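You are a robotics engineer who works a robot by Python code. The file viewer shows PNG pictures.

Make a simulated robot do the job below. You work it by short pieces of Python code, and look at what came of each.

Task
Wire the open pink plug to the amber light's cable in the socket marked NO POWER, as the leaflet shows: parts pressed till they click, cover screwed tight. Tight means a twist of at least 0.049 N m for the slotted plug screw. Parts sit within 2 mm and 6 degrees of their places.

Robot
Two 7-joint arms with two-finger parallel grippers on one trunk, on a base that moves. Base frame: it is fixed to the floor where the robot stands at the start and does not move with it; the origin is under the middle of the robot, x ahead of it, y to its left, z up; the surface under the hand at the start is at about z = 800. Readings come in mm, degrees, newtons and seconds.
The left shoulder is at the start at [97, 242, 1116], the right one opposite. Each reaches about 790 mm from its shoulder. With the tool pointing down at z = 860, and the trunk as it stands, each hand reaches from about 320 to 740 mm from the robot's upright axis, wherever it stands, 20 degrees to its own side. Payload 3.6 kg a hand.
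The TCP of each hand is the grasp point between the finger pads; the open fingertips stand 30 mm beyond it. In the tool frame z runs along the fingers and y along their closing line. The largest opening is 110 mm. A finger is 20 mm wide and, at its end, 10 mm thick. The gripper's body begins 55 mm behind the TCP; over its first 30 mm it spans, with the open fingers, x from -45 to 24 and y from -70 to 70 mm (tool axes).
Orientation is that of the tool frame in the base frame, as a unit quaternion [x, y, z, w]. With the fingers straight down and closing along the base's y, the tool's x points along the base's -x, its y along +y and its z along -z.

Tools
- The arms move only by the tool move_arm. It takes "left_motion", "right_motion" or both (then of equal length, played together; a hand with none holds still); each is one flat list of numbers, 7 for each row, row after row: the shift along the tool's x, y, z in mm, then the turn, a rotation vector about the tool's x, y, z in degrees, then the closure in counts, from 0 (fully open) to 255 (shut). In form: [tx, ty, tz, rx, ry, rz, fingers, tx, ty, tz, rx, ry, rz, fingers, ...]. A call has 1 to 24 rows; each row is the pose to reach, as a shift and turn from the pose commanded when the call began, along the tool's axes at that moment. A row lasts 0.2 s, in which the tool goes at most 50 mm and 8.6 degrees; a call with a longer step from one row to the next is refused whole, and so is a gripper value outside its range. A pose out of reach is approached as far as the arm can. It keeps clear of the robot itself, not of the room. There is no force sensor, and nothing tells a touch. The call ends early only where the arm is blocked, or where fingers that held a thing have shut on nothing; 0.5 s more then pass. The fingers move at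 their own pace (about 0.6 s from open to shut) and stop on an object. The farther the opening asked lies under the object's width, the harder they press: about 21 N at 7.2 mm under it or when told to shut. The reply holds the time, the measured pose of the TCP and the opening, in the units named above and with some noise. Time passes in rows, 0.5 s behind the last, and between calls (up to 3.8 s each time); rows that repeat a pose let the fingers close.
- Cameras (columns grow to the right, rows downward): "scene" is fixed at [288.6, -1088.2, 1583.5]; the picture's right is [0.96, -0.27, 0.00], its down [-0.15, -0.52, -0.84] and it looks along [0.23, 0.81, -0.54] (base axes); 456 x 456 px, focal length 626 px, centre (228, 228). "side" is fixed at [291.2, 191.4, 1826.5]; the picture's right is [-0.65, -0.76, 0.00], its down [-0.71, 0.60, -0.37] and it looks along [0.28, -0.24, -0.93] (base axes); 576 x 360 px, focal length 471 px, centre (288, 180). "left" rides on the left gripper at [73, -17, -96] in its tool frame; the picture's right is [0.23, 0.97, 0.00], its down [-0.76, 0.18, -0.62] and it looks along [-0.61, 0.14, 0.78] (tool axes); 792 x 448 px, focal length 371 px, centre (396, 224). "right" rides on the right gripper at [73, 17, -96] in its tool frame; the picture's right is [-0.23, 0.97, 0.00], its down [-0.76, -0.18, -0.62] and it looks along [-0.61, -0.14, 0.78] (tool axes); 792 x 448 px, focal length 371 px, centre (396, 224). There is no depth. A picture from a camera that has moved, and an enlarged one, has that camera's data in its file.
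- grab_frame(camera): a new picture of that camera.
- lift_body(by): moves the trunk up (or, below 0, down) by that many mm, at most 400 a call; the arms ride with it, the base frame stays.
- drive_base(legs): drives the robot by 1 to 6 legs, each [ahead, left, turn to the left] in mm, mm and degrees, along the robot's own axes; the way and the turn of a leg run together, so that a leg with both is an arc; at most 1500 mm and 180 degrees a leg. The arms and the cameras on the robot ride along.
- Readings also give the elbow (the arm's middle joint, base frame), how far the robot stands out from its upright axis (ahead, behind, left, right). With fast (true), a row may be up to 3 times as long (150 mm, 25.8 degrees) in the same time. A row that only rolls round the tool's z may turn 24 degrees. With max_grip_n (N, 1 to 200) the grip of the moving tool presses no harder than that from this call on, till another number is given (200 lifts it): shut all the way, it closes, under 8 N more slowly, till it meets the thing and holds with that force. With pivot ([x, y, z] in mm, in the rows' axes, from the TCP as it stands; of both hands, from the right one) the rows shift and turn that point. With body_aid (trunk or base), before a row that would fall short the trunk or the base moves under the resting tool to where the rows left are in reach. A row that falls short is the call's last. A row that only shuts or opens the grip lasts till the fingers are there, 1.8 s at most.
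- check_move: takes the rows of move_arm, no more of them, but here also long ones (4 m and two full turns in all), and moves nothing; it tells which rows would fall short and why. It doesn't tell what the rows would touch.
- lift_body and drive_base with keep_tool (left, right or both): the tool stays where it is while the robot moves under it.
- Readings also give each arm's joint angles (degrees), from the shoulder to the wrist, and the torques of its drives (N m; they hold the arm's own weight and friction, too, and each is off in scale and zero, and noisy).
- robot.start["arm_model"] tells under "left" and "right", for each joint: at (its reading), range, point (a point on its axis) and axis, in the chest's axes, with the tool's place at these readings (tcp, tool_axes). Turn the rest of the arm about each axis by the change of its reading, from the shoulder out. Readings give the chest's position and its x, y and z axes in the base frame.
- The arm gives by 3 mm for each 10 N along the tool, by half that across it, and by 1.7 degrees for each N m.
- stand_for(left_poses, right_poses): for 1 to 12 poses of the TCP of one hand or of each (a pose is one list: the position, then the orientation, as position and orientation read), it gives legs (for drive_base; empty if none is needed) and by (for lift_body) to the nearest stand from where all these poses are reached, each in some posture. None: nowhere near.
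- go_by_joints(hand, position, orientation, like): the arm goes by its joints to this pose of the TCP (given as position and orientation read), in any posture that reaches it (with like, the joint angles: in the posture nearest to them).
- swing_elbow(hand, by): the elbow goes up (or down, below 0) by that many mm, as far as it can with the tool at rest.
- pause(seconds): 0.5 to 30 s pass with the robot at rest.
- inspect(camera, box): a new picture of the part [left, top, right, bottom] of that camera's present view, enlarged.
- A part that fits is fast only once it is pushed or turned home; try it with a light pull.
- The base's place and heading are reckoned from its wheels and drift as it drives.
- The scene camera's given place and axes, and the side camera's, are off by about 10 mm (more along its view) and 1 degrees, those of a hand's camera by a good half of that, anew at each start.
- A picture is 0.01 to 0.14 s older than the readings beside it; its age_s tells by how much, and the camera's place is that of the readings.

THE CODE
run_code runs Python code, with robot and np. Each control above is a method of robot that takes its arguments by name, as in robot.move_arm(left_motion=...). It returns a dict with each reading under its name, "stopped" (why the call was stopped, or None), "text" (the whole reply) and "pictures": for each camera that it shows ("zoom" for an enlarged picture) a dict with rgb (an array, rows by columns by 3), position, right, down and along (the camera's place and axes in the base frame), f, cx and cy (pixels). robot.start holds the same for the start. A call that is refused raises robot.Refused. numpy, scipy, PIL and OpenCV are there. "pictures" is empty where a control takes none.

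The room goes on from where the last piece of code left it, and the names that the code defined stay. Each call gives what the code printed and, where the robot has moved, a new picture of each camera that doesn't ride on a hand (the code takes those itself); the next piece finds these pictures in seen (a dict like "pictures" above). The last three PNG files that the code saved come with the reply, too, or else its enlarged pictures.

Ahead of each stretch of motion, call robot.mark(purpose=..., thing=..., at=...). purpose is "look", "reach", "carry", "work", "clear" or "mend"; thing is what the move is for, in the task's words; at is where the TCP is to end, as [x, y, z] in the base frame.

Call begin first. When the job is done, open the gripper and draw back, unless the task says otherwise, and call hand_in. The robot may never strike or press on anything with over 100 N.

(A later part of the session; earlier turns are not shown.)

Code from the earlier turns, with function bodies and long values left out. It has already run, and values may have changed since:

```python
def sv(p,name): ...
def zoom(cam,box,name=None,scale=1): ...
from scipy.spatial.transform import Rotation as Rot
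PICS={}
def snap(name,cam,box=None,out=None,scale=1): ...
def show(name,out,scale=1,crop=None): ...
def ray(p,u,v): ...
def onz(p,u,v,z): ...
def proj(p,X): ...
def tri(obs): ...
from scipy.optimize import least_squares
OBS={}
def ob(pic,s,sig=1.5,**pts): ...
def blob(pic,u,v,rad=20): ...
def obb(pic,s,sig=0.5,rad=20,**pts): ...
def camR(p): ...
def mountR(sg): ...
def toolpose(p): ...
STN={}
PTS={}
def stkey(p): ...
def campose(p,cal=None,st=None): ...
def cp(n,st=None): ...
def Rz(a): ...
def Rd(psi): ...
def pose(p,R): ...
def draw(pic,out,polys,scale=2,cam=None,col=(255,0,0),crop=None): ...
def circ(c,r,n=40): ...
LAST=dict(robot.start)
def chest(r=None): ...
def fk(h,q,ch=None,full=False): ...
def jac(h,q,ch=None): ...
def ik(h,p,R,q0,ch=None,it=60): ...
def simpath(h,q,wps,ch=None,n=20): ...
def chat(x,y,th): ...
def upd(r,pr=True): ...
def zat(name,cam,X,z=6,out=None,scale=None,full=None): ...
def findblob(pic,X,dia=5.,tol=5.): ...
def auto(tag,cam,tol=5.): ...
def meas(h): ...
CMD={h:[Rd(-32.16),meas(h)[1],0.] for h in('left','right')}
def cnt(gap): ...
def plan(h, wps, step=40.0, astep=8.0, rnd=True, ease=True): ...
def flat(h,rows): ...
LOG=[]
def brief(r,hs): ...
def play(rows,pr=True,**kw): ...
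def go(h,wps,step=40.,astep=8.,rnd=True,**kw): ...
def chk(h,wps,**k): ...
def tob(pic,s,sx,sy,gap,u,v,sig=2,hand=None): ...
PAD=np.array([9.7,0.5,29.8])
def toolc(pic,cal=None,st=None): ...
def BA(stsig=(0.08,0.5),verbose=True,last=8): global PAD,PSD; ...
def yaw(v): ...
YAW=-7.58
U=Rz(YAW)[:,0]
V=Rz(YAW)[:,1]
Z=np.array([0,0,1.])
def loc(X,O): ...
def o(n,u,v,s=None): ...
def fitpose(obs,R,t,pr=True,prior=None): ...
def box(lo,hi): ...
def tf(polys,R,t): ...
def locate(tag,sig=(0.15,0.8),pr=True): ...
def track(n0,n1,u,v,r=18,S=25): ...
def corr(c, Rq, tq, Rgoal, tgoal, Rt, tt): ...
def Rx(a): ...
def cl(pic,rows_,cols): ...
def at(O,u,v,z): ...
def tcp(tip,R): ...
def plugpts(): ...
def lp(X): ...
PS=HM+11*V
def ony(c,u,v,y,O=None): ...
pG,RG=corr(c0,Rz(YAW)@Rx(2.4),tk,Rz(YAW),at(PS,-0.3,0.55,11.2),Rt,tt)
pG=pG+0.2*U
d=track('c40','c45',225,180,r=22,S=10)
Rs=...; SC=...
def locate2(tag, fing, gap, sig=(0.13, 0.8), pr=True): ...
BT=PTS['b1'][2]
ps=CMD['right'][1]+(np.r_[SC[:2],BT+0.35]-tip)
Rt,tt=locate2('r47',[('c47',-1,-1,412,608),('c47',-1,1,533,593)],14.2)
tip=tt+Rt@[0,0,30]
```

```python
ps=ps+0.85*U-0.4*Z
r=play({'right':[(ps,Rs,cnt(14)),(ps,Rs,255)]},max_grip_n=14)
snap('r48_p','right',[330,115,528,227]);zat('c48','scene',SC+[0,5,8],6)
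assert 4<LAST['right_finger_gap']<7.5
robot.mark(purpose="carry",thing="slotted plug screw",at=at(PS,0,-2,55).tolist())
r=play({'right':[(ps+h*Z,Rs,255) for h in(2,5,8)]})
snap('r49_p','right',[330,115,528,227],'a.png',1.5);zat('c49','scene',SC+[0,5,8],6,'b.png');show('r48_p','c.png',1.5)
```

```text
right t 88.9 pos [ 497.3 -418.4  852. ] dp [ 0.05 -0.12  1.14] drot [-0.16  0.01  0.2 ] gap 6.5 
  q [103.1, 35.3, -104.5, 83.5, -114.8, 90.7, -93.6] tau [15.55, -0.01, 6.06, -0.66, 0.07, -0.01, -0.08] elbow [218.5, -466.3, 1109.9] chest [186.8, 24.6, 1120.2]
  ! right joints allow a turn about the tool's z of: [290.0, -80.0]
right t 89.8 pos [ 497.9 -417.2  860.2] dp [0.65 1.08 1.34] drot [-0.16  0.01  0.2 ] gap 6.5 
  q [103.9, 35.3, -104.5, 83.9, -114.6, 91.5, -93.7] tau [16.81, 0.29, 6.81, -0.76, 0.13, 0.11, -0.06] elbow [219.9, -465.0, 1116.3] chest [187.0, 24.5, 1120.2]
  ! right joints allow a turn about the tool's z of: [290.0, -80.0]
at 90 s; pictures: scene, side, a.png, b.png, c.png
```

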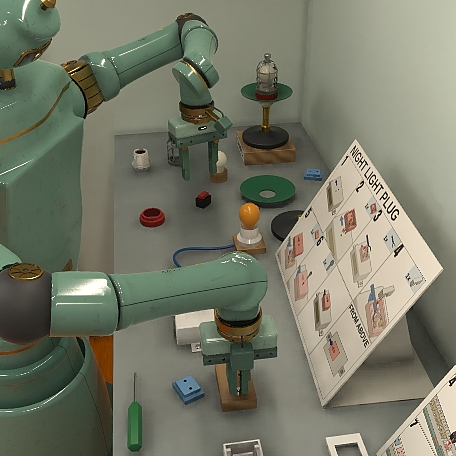

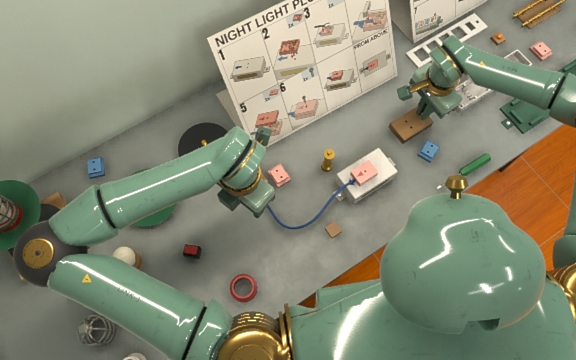

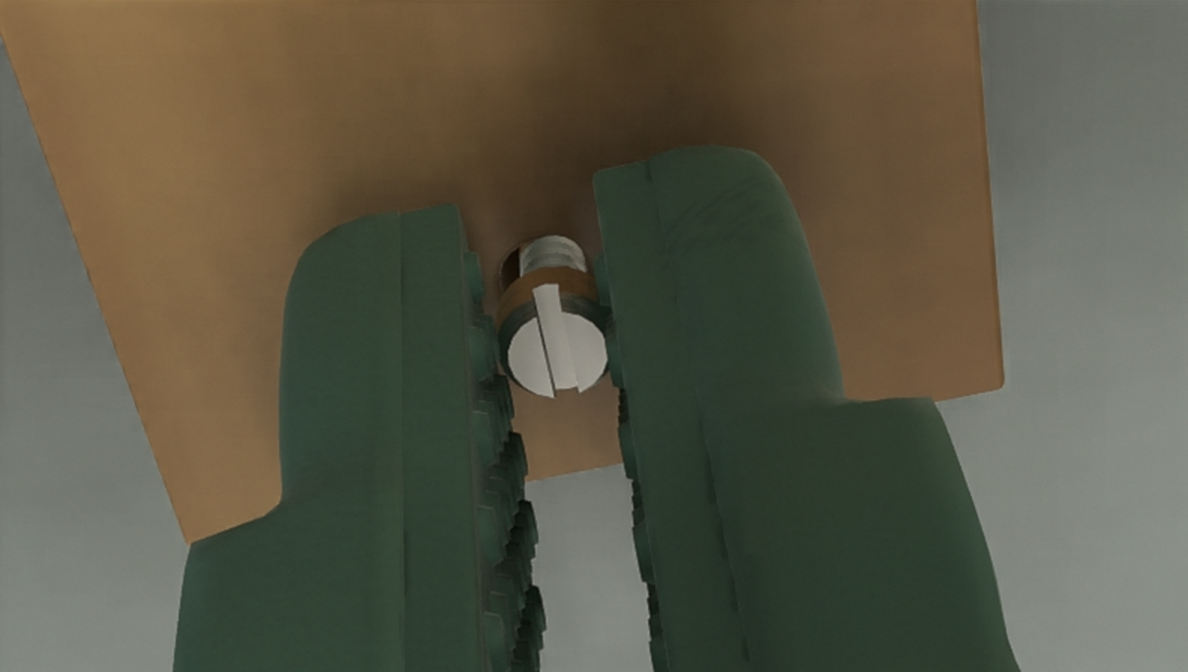

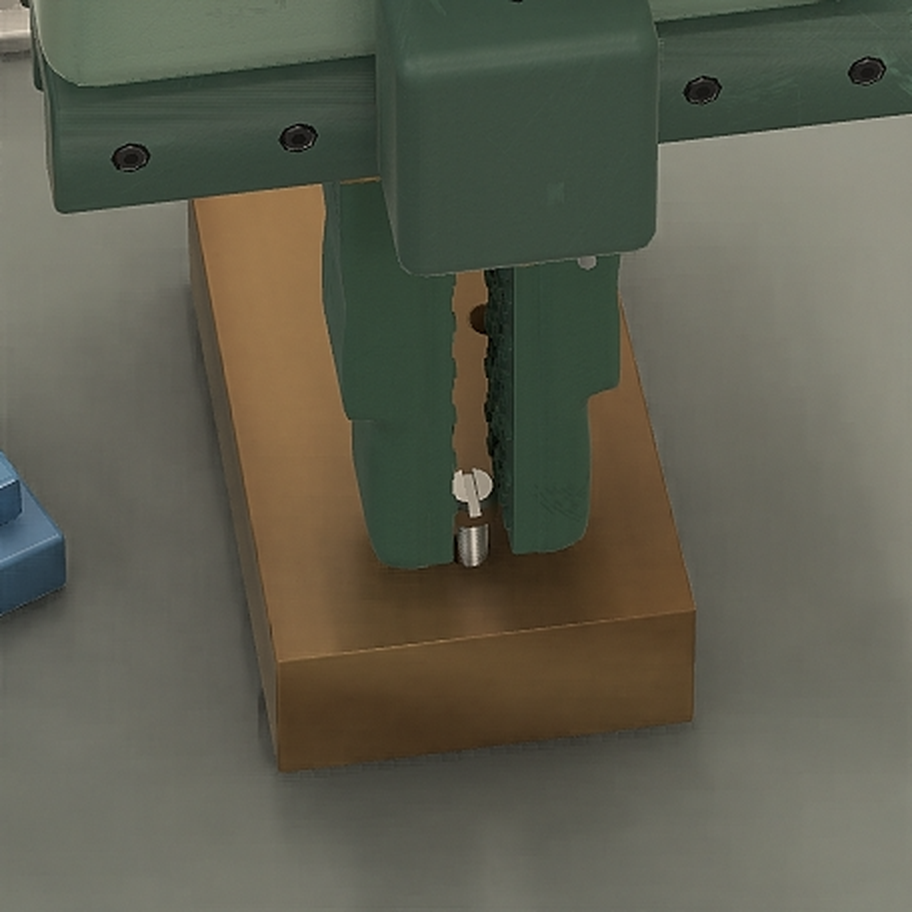

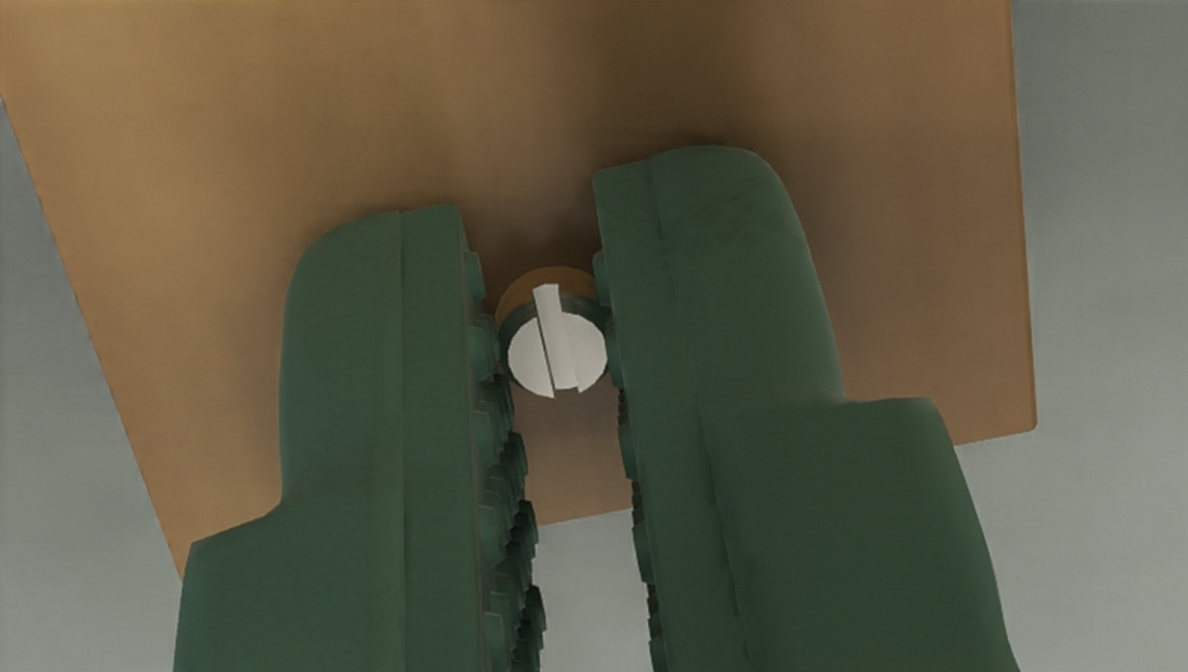

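```python
HOLE=onz(*o('s46',628,315),PS[2]+19.1);print(loc(HOLE,PS))
ph=np.r_[at(PS,0.1,-1.7,0)[:2],PS[2]+19.1+22+30.2]+[-0.6,0.5,0]
r0=[(ps+h*Z,Rs,255) for h in(14,24)];keep=list(CMD['right']);CMD['right']=[Rs,r0[-1][0],255]
rows=r0+plan('right',[(ps+72*Z,),(ph+10*Z,),(ph,)],step=24);CMD['right']=keep
r=play({'right':rows})
auto('r50','right');snap('r50_p','right',[280,40,580,210],'a.png',1.5);zat('c50','scene',PS+25*Z,6,'b.png');zat('s50','side',PS+12*Z+10*V,6,'c.png');
```

```text
[ 0.28 -1.81 19.1 ]
right t 93.4 pos [ 476.3 -200.4  912.6] dp [ 0.29 -0.8   0.47] drot [-0.16  0.01  0.2 ] gap 6.5 
  q [107.9, 19.7, -98.4, 107.3, -117.4, 99.1, -58.0] tau [14.21, 0.9, 6.76, -0.8, 0.05, -0.07, -0.07] elbow [288.8, -417.2, 1139.9] chest [186.9, 24.6, 1120.2]
  ! right joints allow a turn about the tool's z of: [260.0, -120.0]
r50 {}
at 93 s; pictures: scene, side, a.png, b.png, c.png
```

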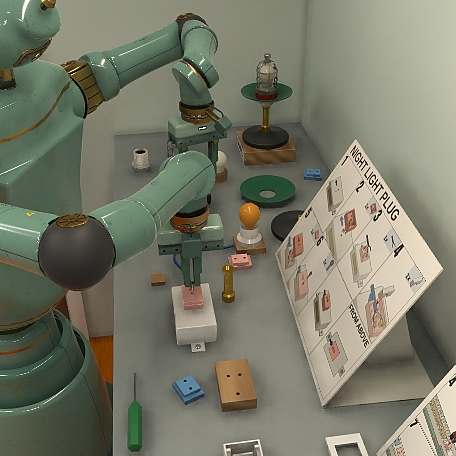

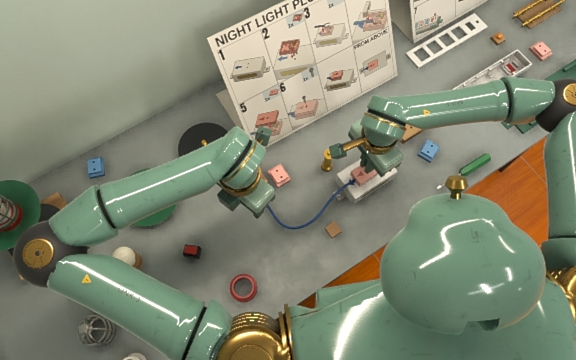

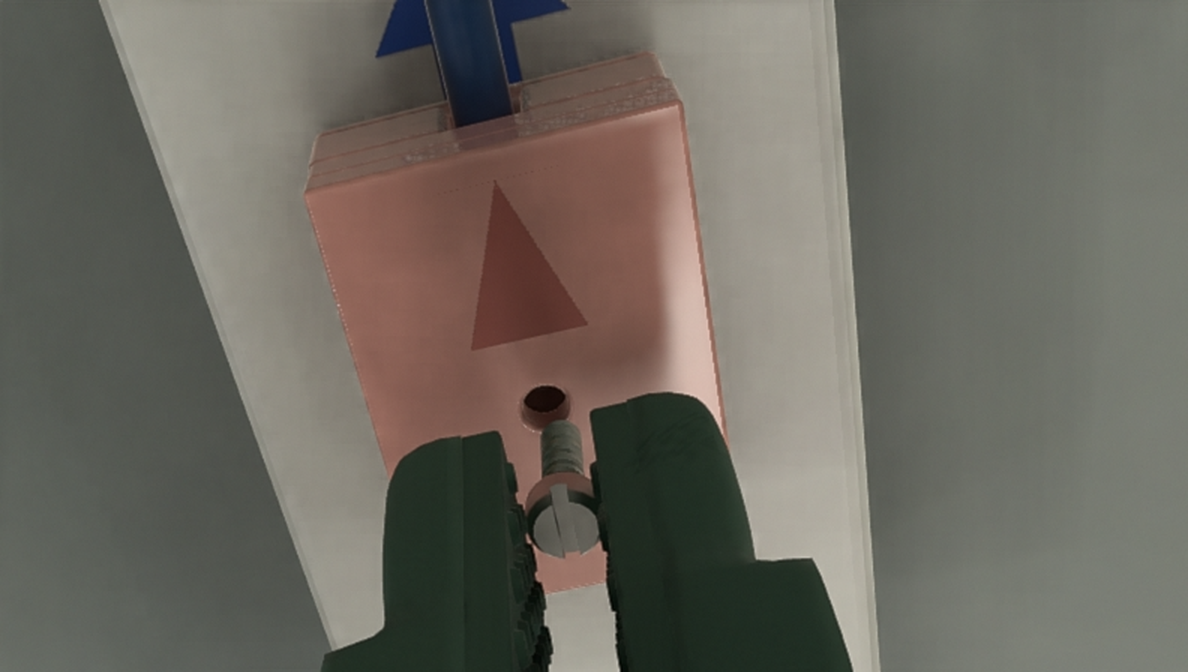

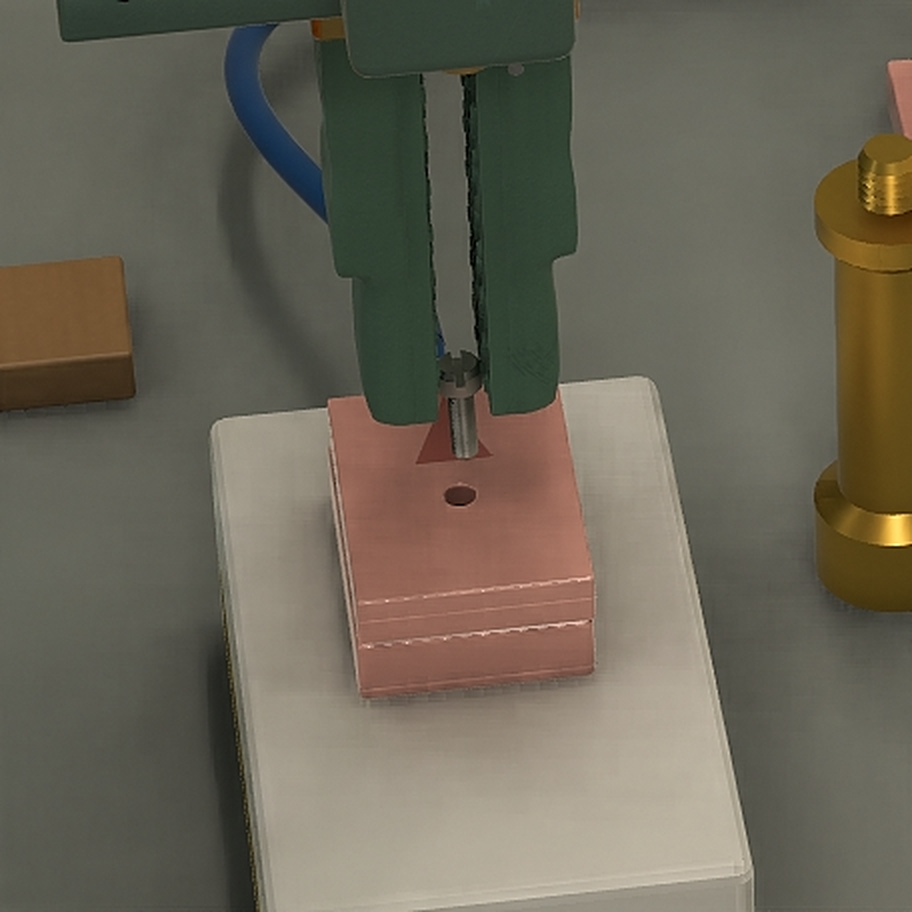

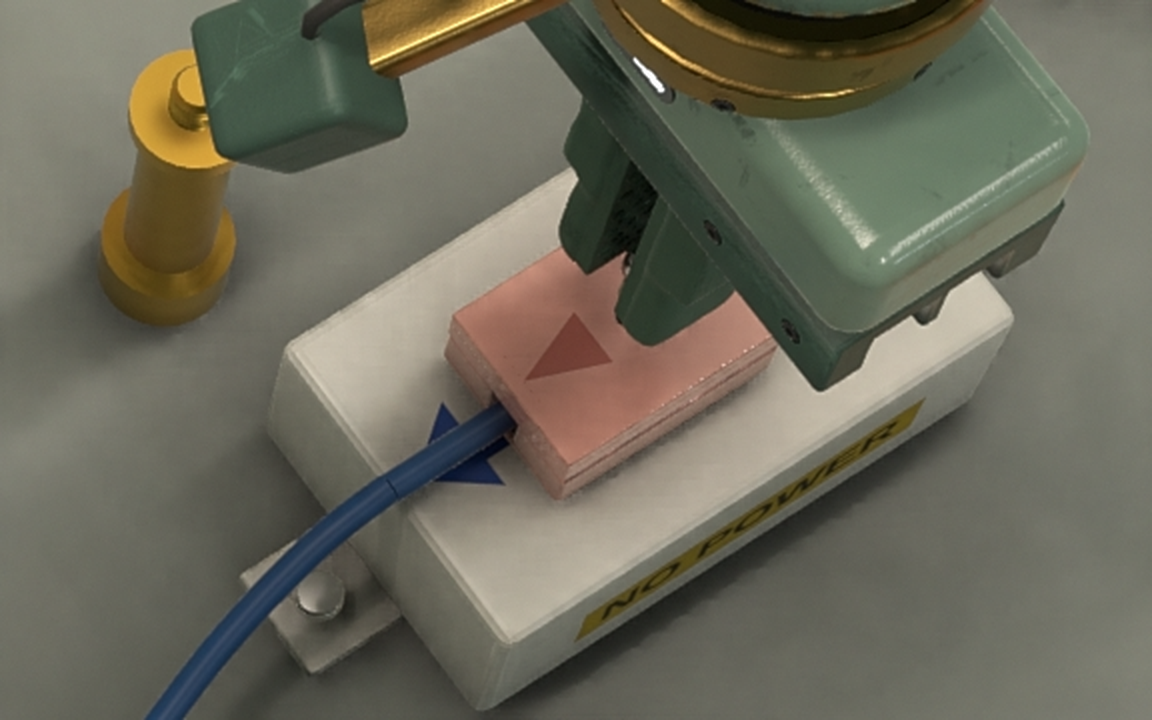

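```python
for k,(A_,B_) in dict(ch=((459.5,494),(628,315)),cc2=((327,398),(567,465)),ca1=((415,464),(613,361)),ca2=((491,456),(575,312)),cc1=((357,603),(785,325)),cc4=((594,578),(668,179))).items():
    X,e=tri([o('c50',*A_),o('s46',*B_)]);PTS[k]=X;print(k,loc(X,PS),e)
ob('r50_p',1.5,1.2,ch=(545,408),cc2=(304,194),ca1=(470,351),ca2=(589,324),a1=(374,58),a2=(571,9))
Rt,tt=locate2('r50',[('c50',-1,-1,437,421),('c50',-1,1,491,415),('s50',1,1,588,274)],6.5)
show('c50','a.png',10,(195,165,265,260));snap('r50_q','right',[360,125,492,200],'b.png',1.5)
```

```text
ch [ 0.18 -1.69 19.4 ] [0.02, 0.02]
cc2 [-17.59  25.28  19.26] [0.23, 0.23]
ca1 [-5.79  6.22 19.76] [0.1, 0.1]
ca2 [ 5.9   6.24 19.76] [0.05, 0.05]
cc1 [-17.43 -24.68  19.35] [0.21, 0.21]
cc4 [ 18.16 -24.44  19.09] [0.04, 0.04]
r50 st [ 0.12 -0.06 -0.05  0.32  0.93 -0.9 ] res [ 0.34 -0.67 -0.16 -1.29  1.09  0.08 -1.31  0.61  0.42  0.05 -0.43 -0.36  0.05 -0.28  0.5   0.07 -0.9   1.22] tcp [ 477.45 -199.83  912.19] -cmd [ 1.45 -0.23  0.07] [-0.13  0.04 -0.01]
at 93 s; pictures: a.png, b.png
```

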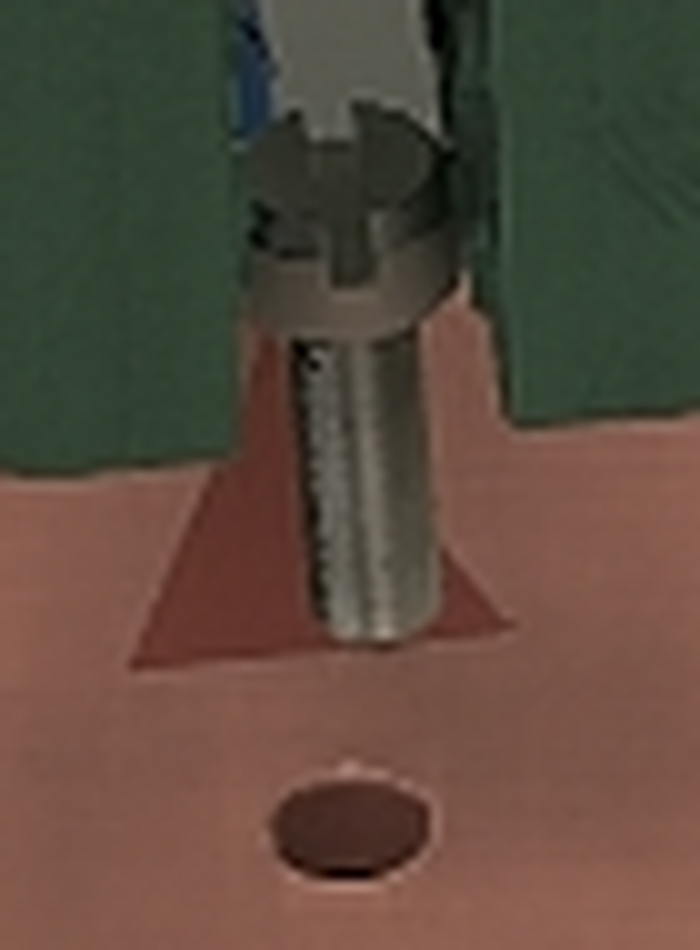

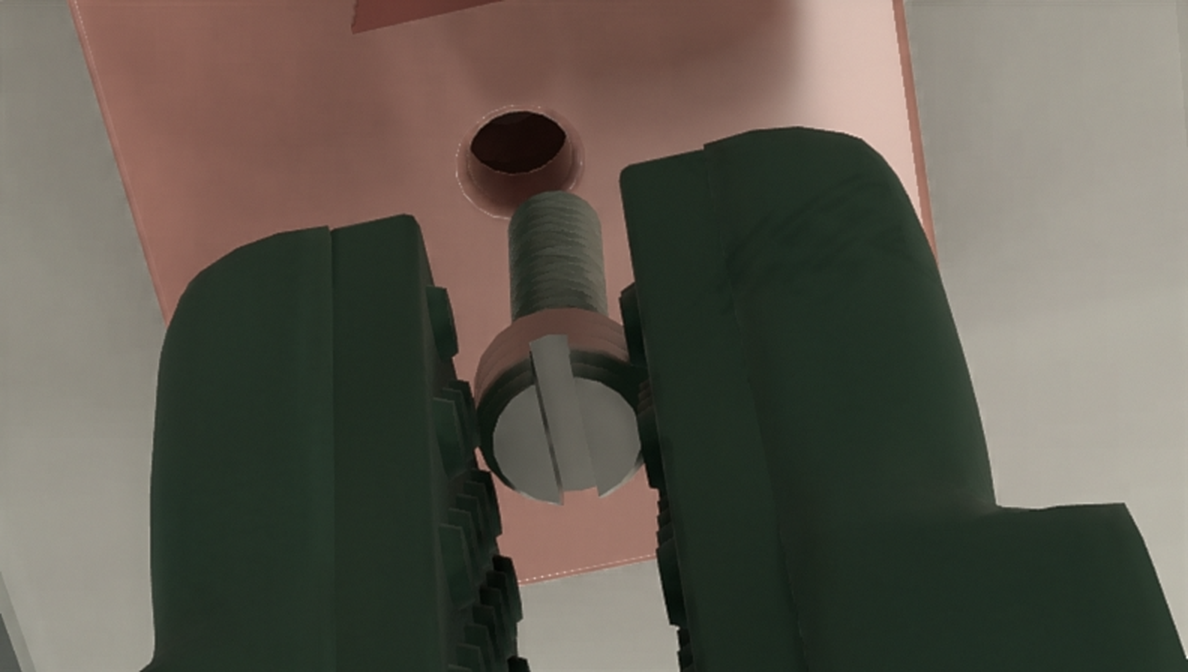

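```python
Hd,e1=tri([o('r50_q',568,441),o('c50',457.6,362.4)]);Tp,e2=tri([o('r50_q',555,228),o('c50',465.2,451.4)])
print(loc(Hd,PS),loc(Tp,PS),e1,e2,'len',np.linalg.norm(Hd-Tp),'in tool',Rt.T@(Hd-tt),Rt.T@(Tp-tt))
AX=at(PS,0.1,-1.78,0)
d=AX-Tp;d[2]=0;print(d)
assert np.linalg.norm(d)<2
pI=CMD['right'][1]+d+(PS[2]+19.3-Tp[2])*Z   # tip at the cover's top
robot.mark(purpose="work",thing="slotted plug screw",at=(pI-8*Z).tolist())
r=play({'right':[(pI+h*Z,Rs,255) for h in(6,3,1)]})
snap('r51','right');snap('r51_q','right',[360,125,492,200],'b.png',1.5);zat('c51','scene',PS+25*Z,6);show('c51','a.png',10,(195,175,265,270));snap('r51_p','right',[280,40,580,210]);
```

```text
[ 0.96 -1.36 44.57] [ 1.42 -1.26 27.22] [0.03, 0.03] [0.01, 0.01] len 17.35708217891723 in tool [ 0.03  0.07 26.79] [ 0.17  0.53 44.14]
[-1.38 -0.34  0.  ]
right t 94.3 pos [ 475.1 -199.8  906.1] dp [0.47 0.14 0.89] drot [-0.25 -0.06  0.2 ] gap 6.5 
  q [107.2, 19.7, -98.8, 107.6, -118.0, 98.5, -57.4] tau [14.53, 0.74, 6.73, -0.23, -0.02, -0.06, 0.0] elbow [287.5, -417.0, 1137.1] chest [186.9, 24.6, 1120.2]
  ! right joints allow a turn about the tool's z of: [260.0, -120.0]
at 94 s; pictures: scene, side, b.png, a.png
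```

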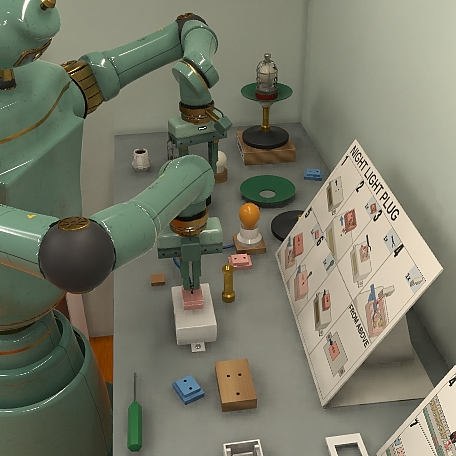

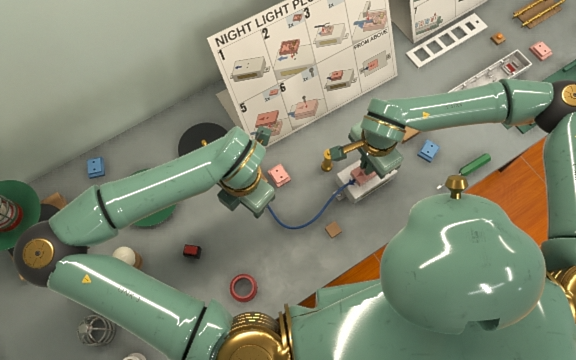

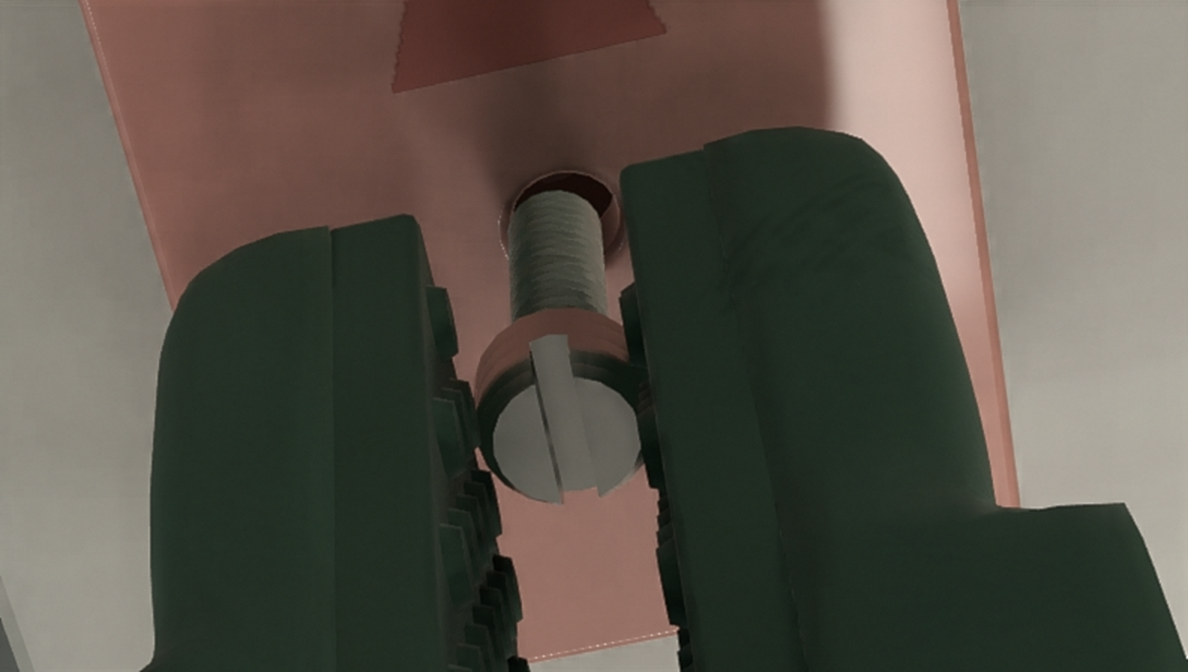

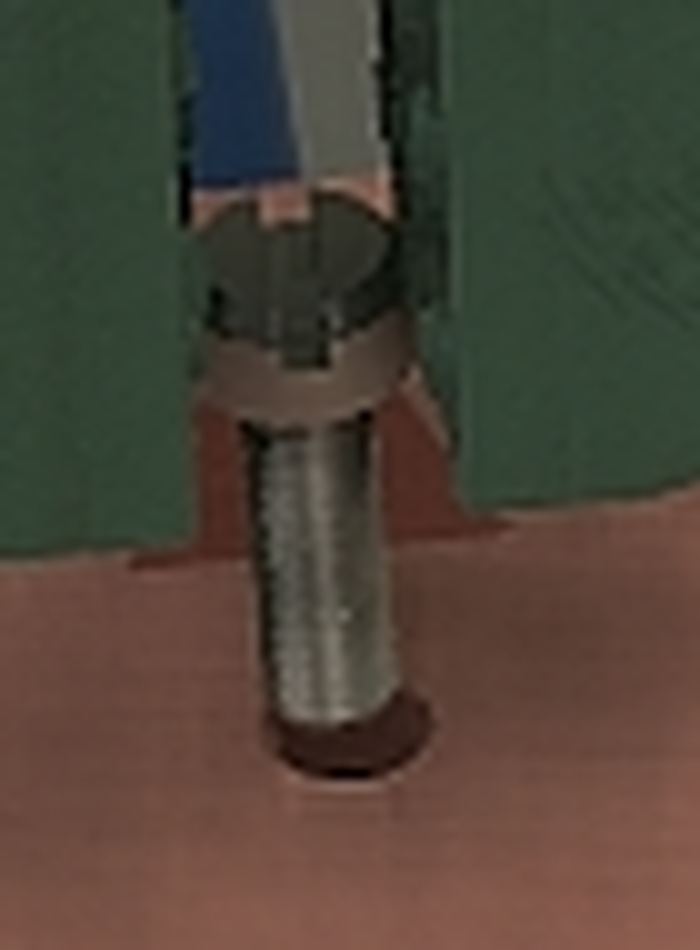

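```python
ob('r51_q',1.5,1.5,ch=(562,226),ca1=(391,94),ca2=(667,32))
Rt,tt=locate2('r51',[('c51',-1,-1,(195+18.8)*2,(175+54)*2),('c51',-1,1,(195+45.7)*2,(175+51)*2)],6.5)
Tp,e2=tri([o('r51_q',555,228),o('c51',456.2,487.2)]);print(loc(Tp,PS),e2)
d=AX-Tp;d[2]=0;print(d);assert np.linalg.norm(d)<0.9
pI=CMD['right'][1]+d+(PS[2]+19.3-Tp[2])*Z
r=play({'right':[(pI+h*Z,Rs,255) for h in(0.6,-1,-3,-5,-7,-8.2,-8.8)]})
def look(n):
    snap('r%d'%n,'right');snap('r%d_q'%n,'right',[340,105,538,217],'b.png',1.5);zat('c%d'%n,'scene',PS+25*Z,6);show('c%d'%n,'a.png',9,(175,180,285,280))
    zat('s%d'%n,'side',PS+12*Z+10*V,6);show('s%d'%n,'c.png',6,(210,70,410,260))
look(52);print('finger',track('c51','c52',168,155,r=10,S=30))
```

```text
r51 st [ 0.03 -0.06 -0.02  0.1  -0.25 -1.35] res [ 1.2  -1.01  0.97 -0.05 -1.12  0.79  0.56 -0.27  1.03  0.02] tcp [ 475.82 -199.63  905.31] -cmd [1.2  0.31 0.11] [-0.17  0.1   0.14]
[-0.25 -1.26 20.43] [0.0, 0.0]
[ 0.28 -0.56  0.  ]
right t 96.1 pos [ 475.  -201.3  897. ] dp [ 0.09 -0.8   1.73] drot [-0.16  0.01  0.2 ] gap 6.5 
  q [106.2, 19.8, -99.5, 107.4, -118.8, 97.5, -57.1] tau [14.18, -0.04, 6.65, -0.75, 0.03, -0.03, -0.09] elbow [289.1, -418.0, 1132.4] chest [186.8, 24.6, 1120.2]
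  ! right joints allow a turn about the tool's z of: [250.0, -120.0]
finger (array([ 2.95, 27.68]), np.float32(0.9036664))
at 96 s; pictures: scene, side, b.png, a.png, c.png
```

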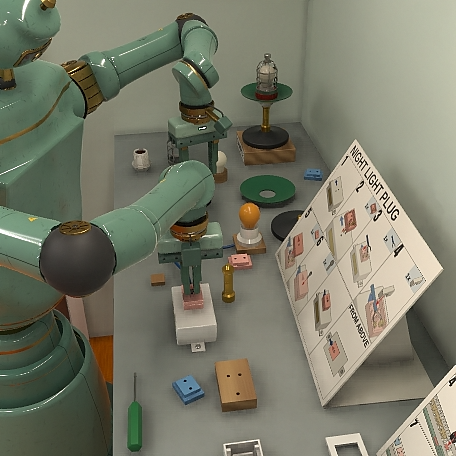

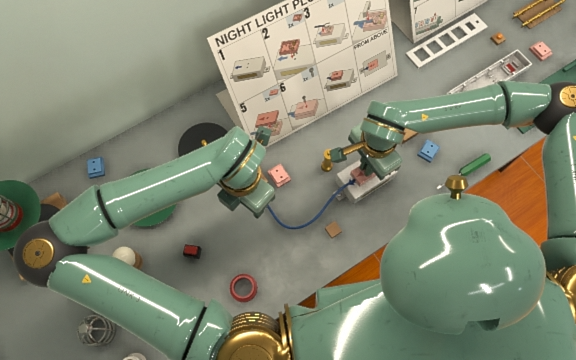

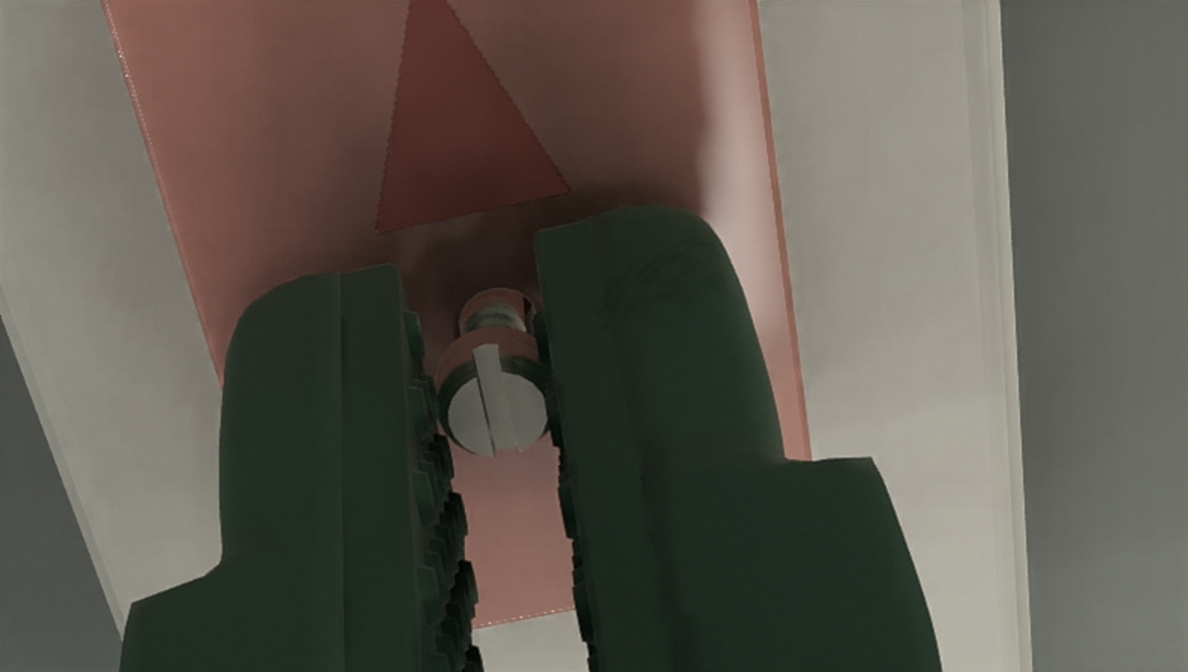

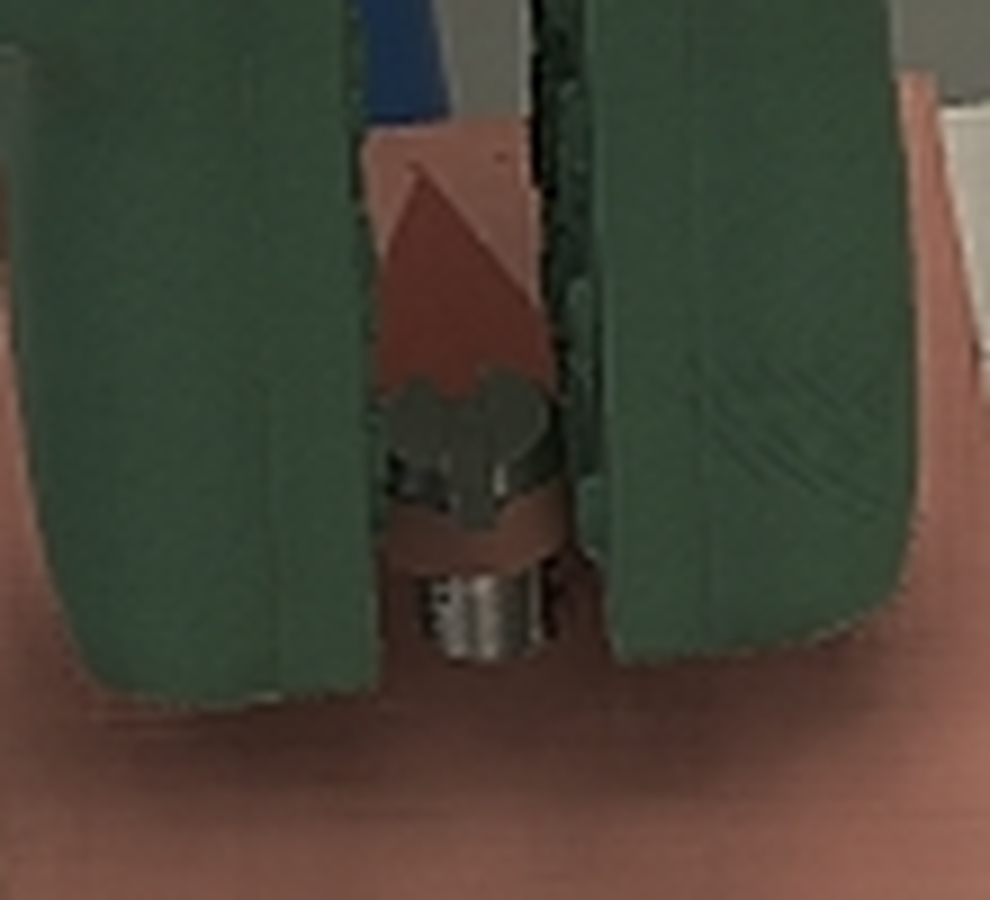

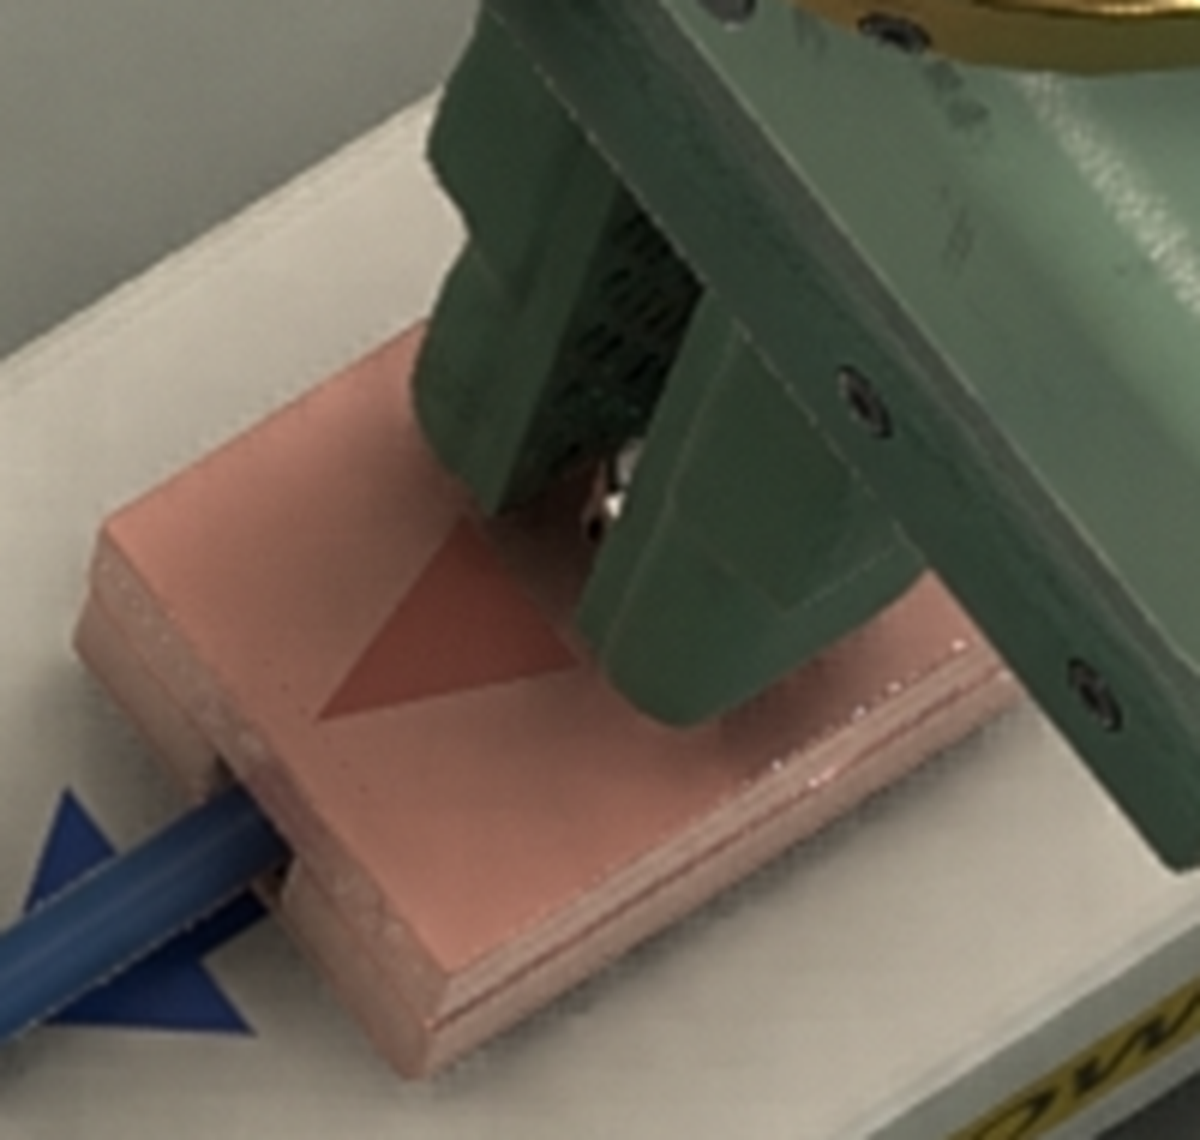

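```python
kz=(proj(cp('c52'),AX+25*Z)-proj(cp('c52'),AX+26*Z))[1];print(kz)
h=-8.8;prev='c52';tot=0
for i in range(3):
    h-=1.2;r=play({'right':[(pI+h*Z,Rs,255)]},pr=False);n='c53_%d'%i;zat(n,'scene',PS+25*Z,6)
    d=track(prev,n,171,183+int(tot*kz),r=10,S=8)[0];tot+=d[1]/kz;prev=n;print(h,d/kz,LAST['right_joint torques'],LAST['right_finger_gap'])
    if d[1]/kz<0.7: break
look(53)
```

```text
2.5592119637530004
-10.0 [0.   0.43] [13.98, 0.95, 6.94, 0.0, 0.15, 0.13, 0.02] 6.5
at 97 s; pictures: scene, side, b.png, a.png, c.png
```

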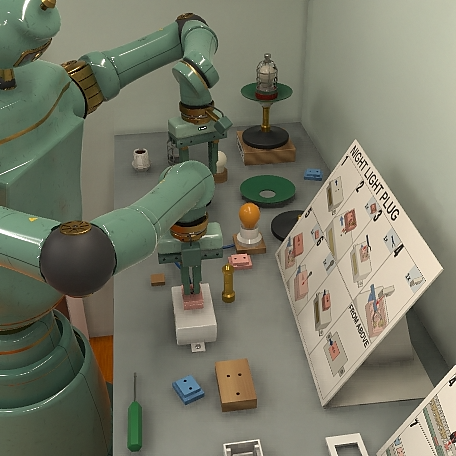

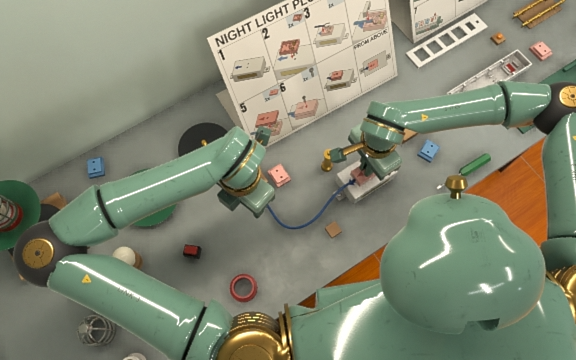

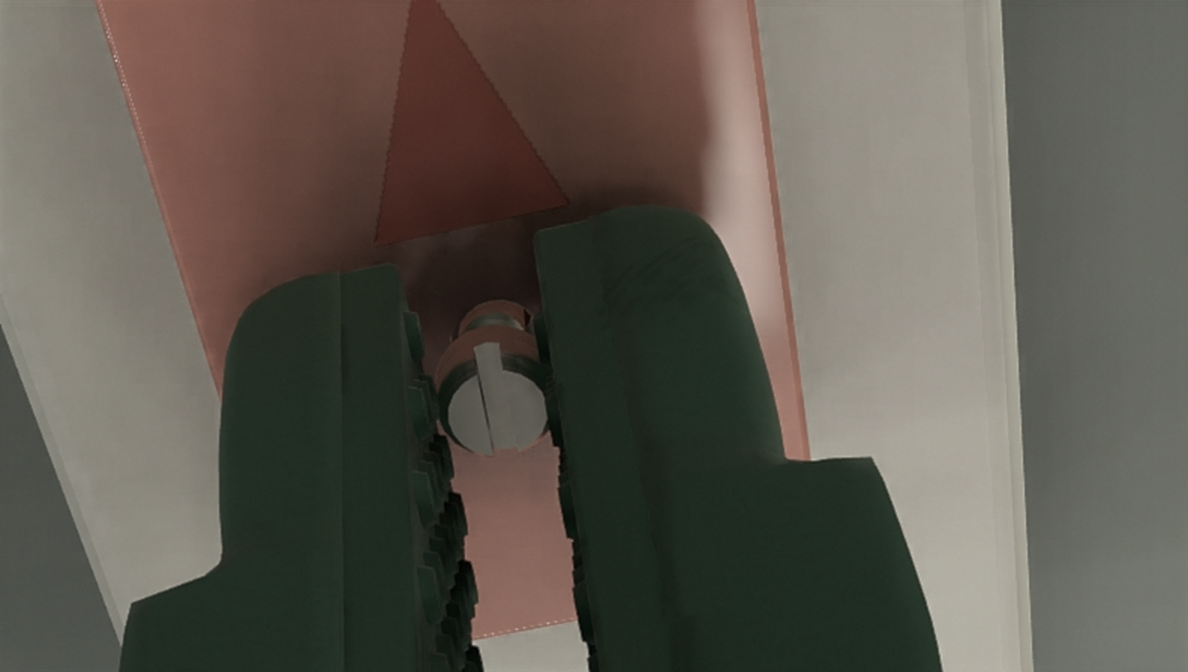

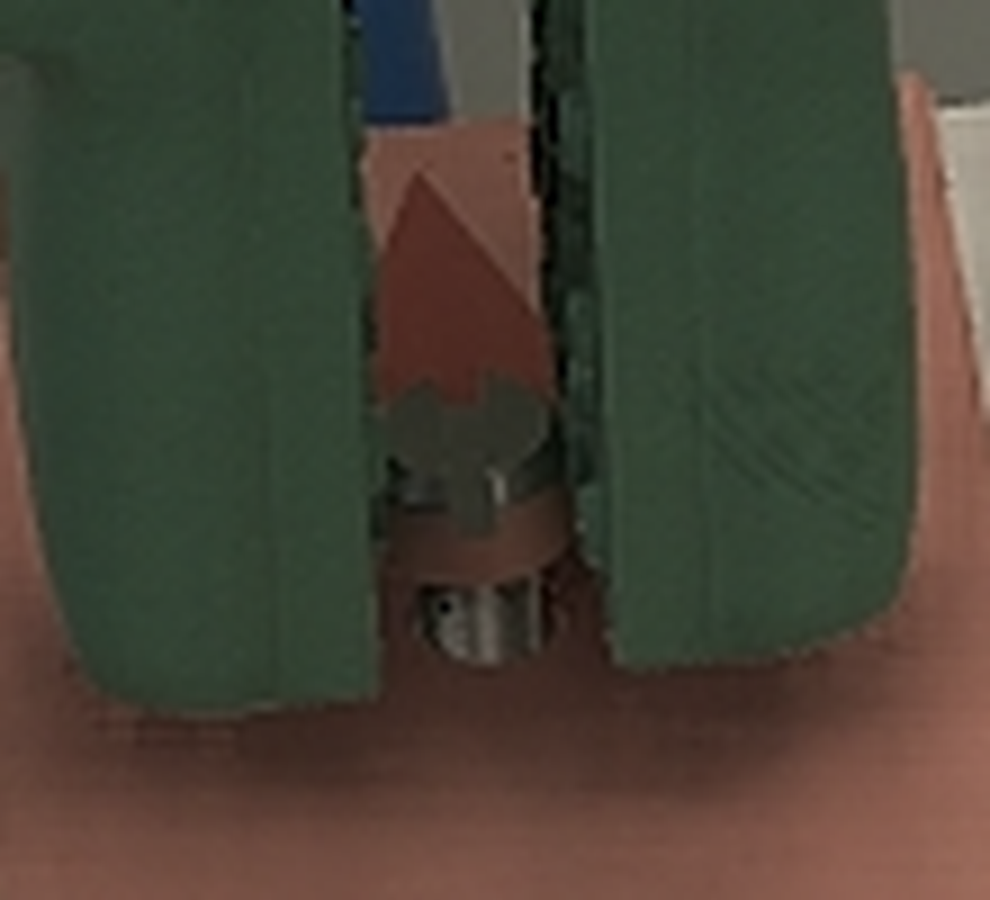

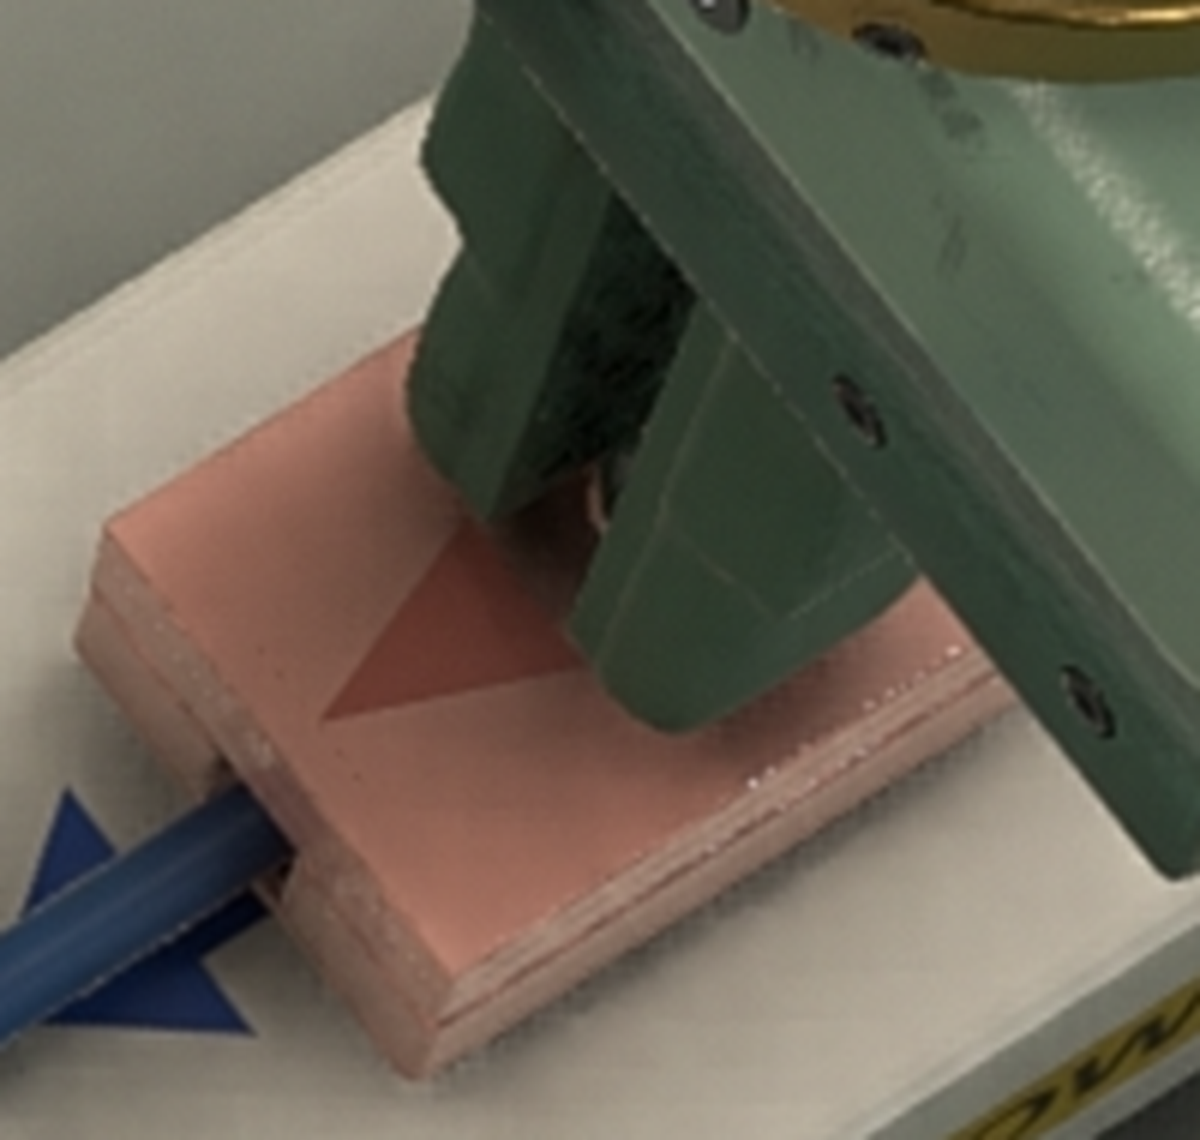

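```python
def roll(h,ang,dz=0,g=None,step=24.,pr=True,pre=[],**kw):
    R,p,g0=CMD[h];g=g0 if g is None else g;n=int(np.ceil(abs(ang)/step-1e-9));out=[]
    for x in pre: out+=x
    z0=pre[-1][2] if pre else 0
    for i in range(1,n+1): out+=[0,0,z0+(dz-z0)*i/n,0,0,ang*i/n,g]
    r=robot.move_arm(**{h+'_motion':[float(x) for x in out]},**kw);upd(r,False)
    CMD[h]=[R@Rz(ang),p+R@[0,0,dz],g];LOG.append((dict(LAST),{k:list(CMD[k]) for k in CMD}))
    if pr or r['stopped']: brief(r,[h])
    return r
def headz(n,u,v):  # head-top centre in the 9x scene crop -> height over the cover
    return ony(cp('c%d'%n),175+u/9,180+v/9,-1.78)-[0,0,19.2]
print(headz(52,467,415),headz(53,467,423))
r=roll('right',180,1.0)
look(54)
```

```text
[-0.36 -1.78  8.51] [-0.38 -1.78  8.16]
right t 98.7 pos [ 476.  -199.9  895.6] dp [1.09 0.6  2.53] drot [-0.1  -0.24 -0.12] gap 6.6 
  q [87.6, 19.6, -79.0, 107.7, -145.1, 123.9, 108.1] tau [13.73, -0.98, 5.81, 1.36, 0.23, 0.23, -0.04] elbow [283.6, -410.5, 1040.0] chest [187.2, 24.5, 1119.6]
  ! right joints allow a turn about the tool's z of: [70.0, -300.0]
at 99 s; pictures: scene, side, b.png, a.png, c.png
```

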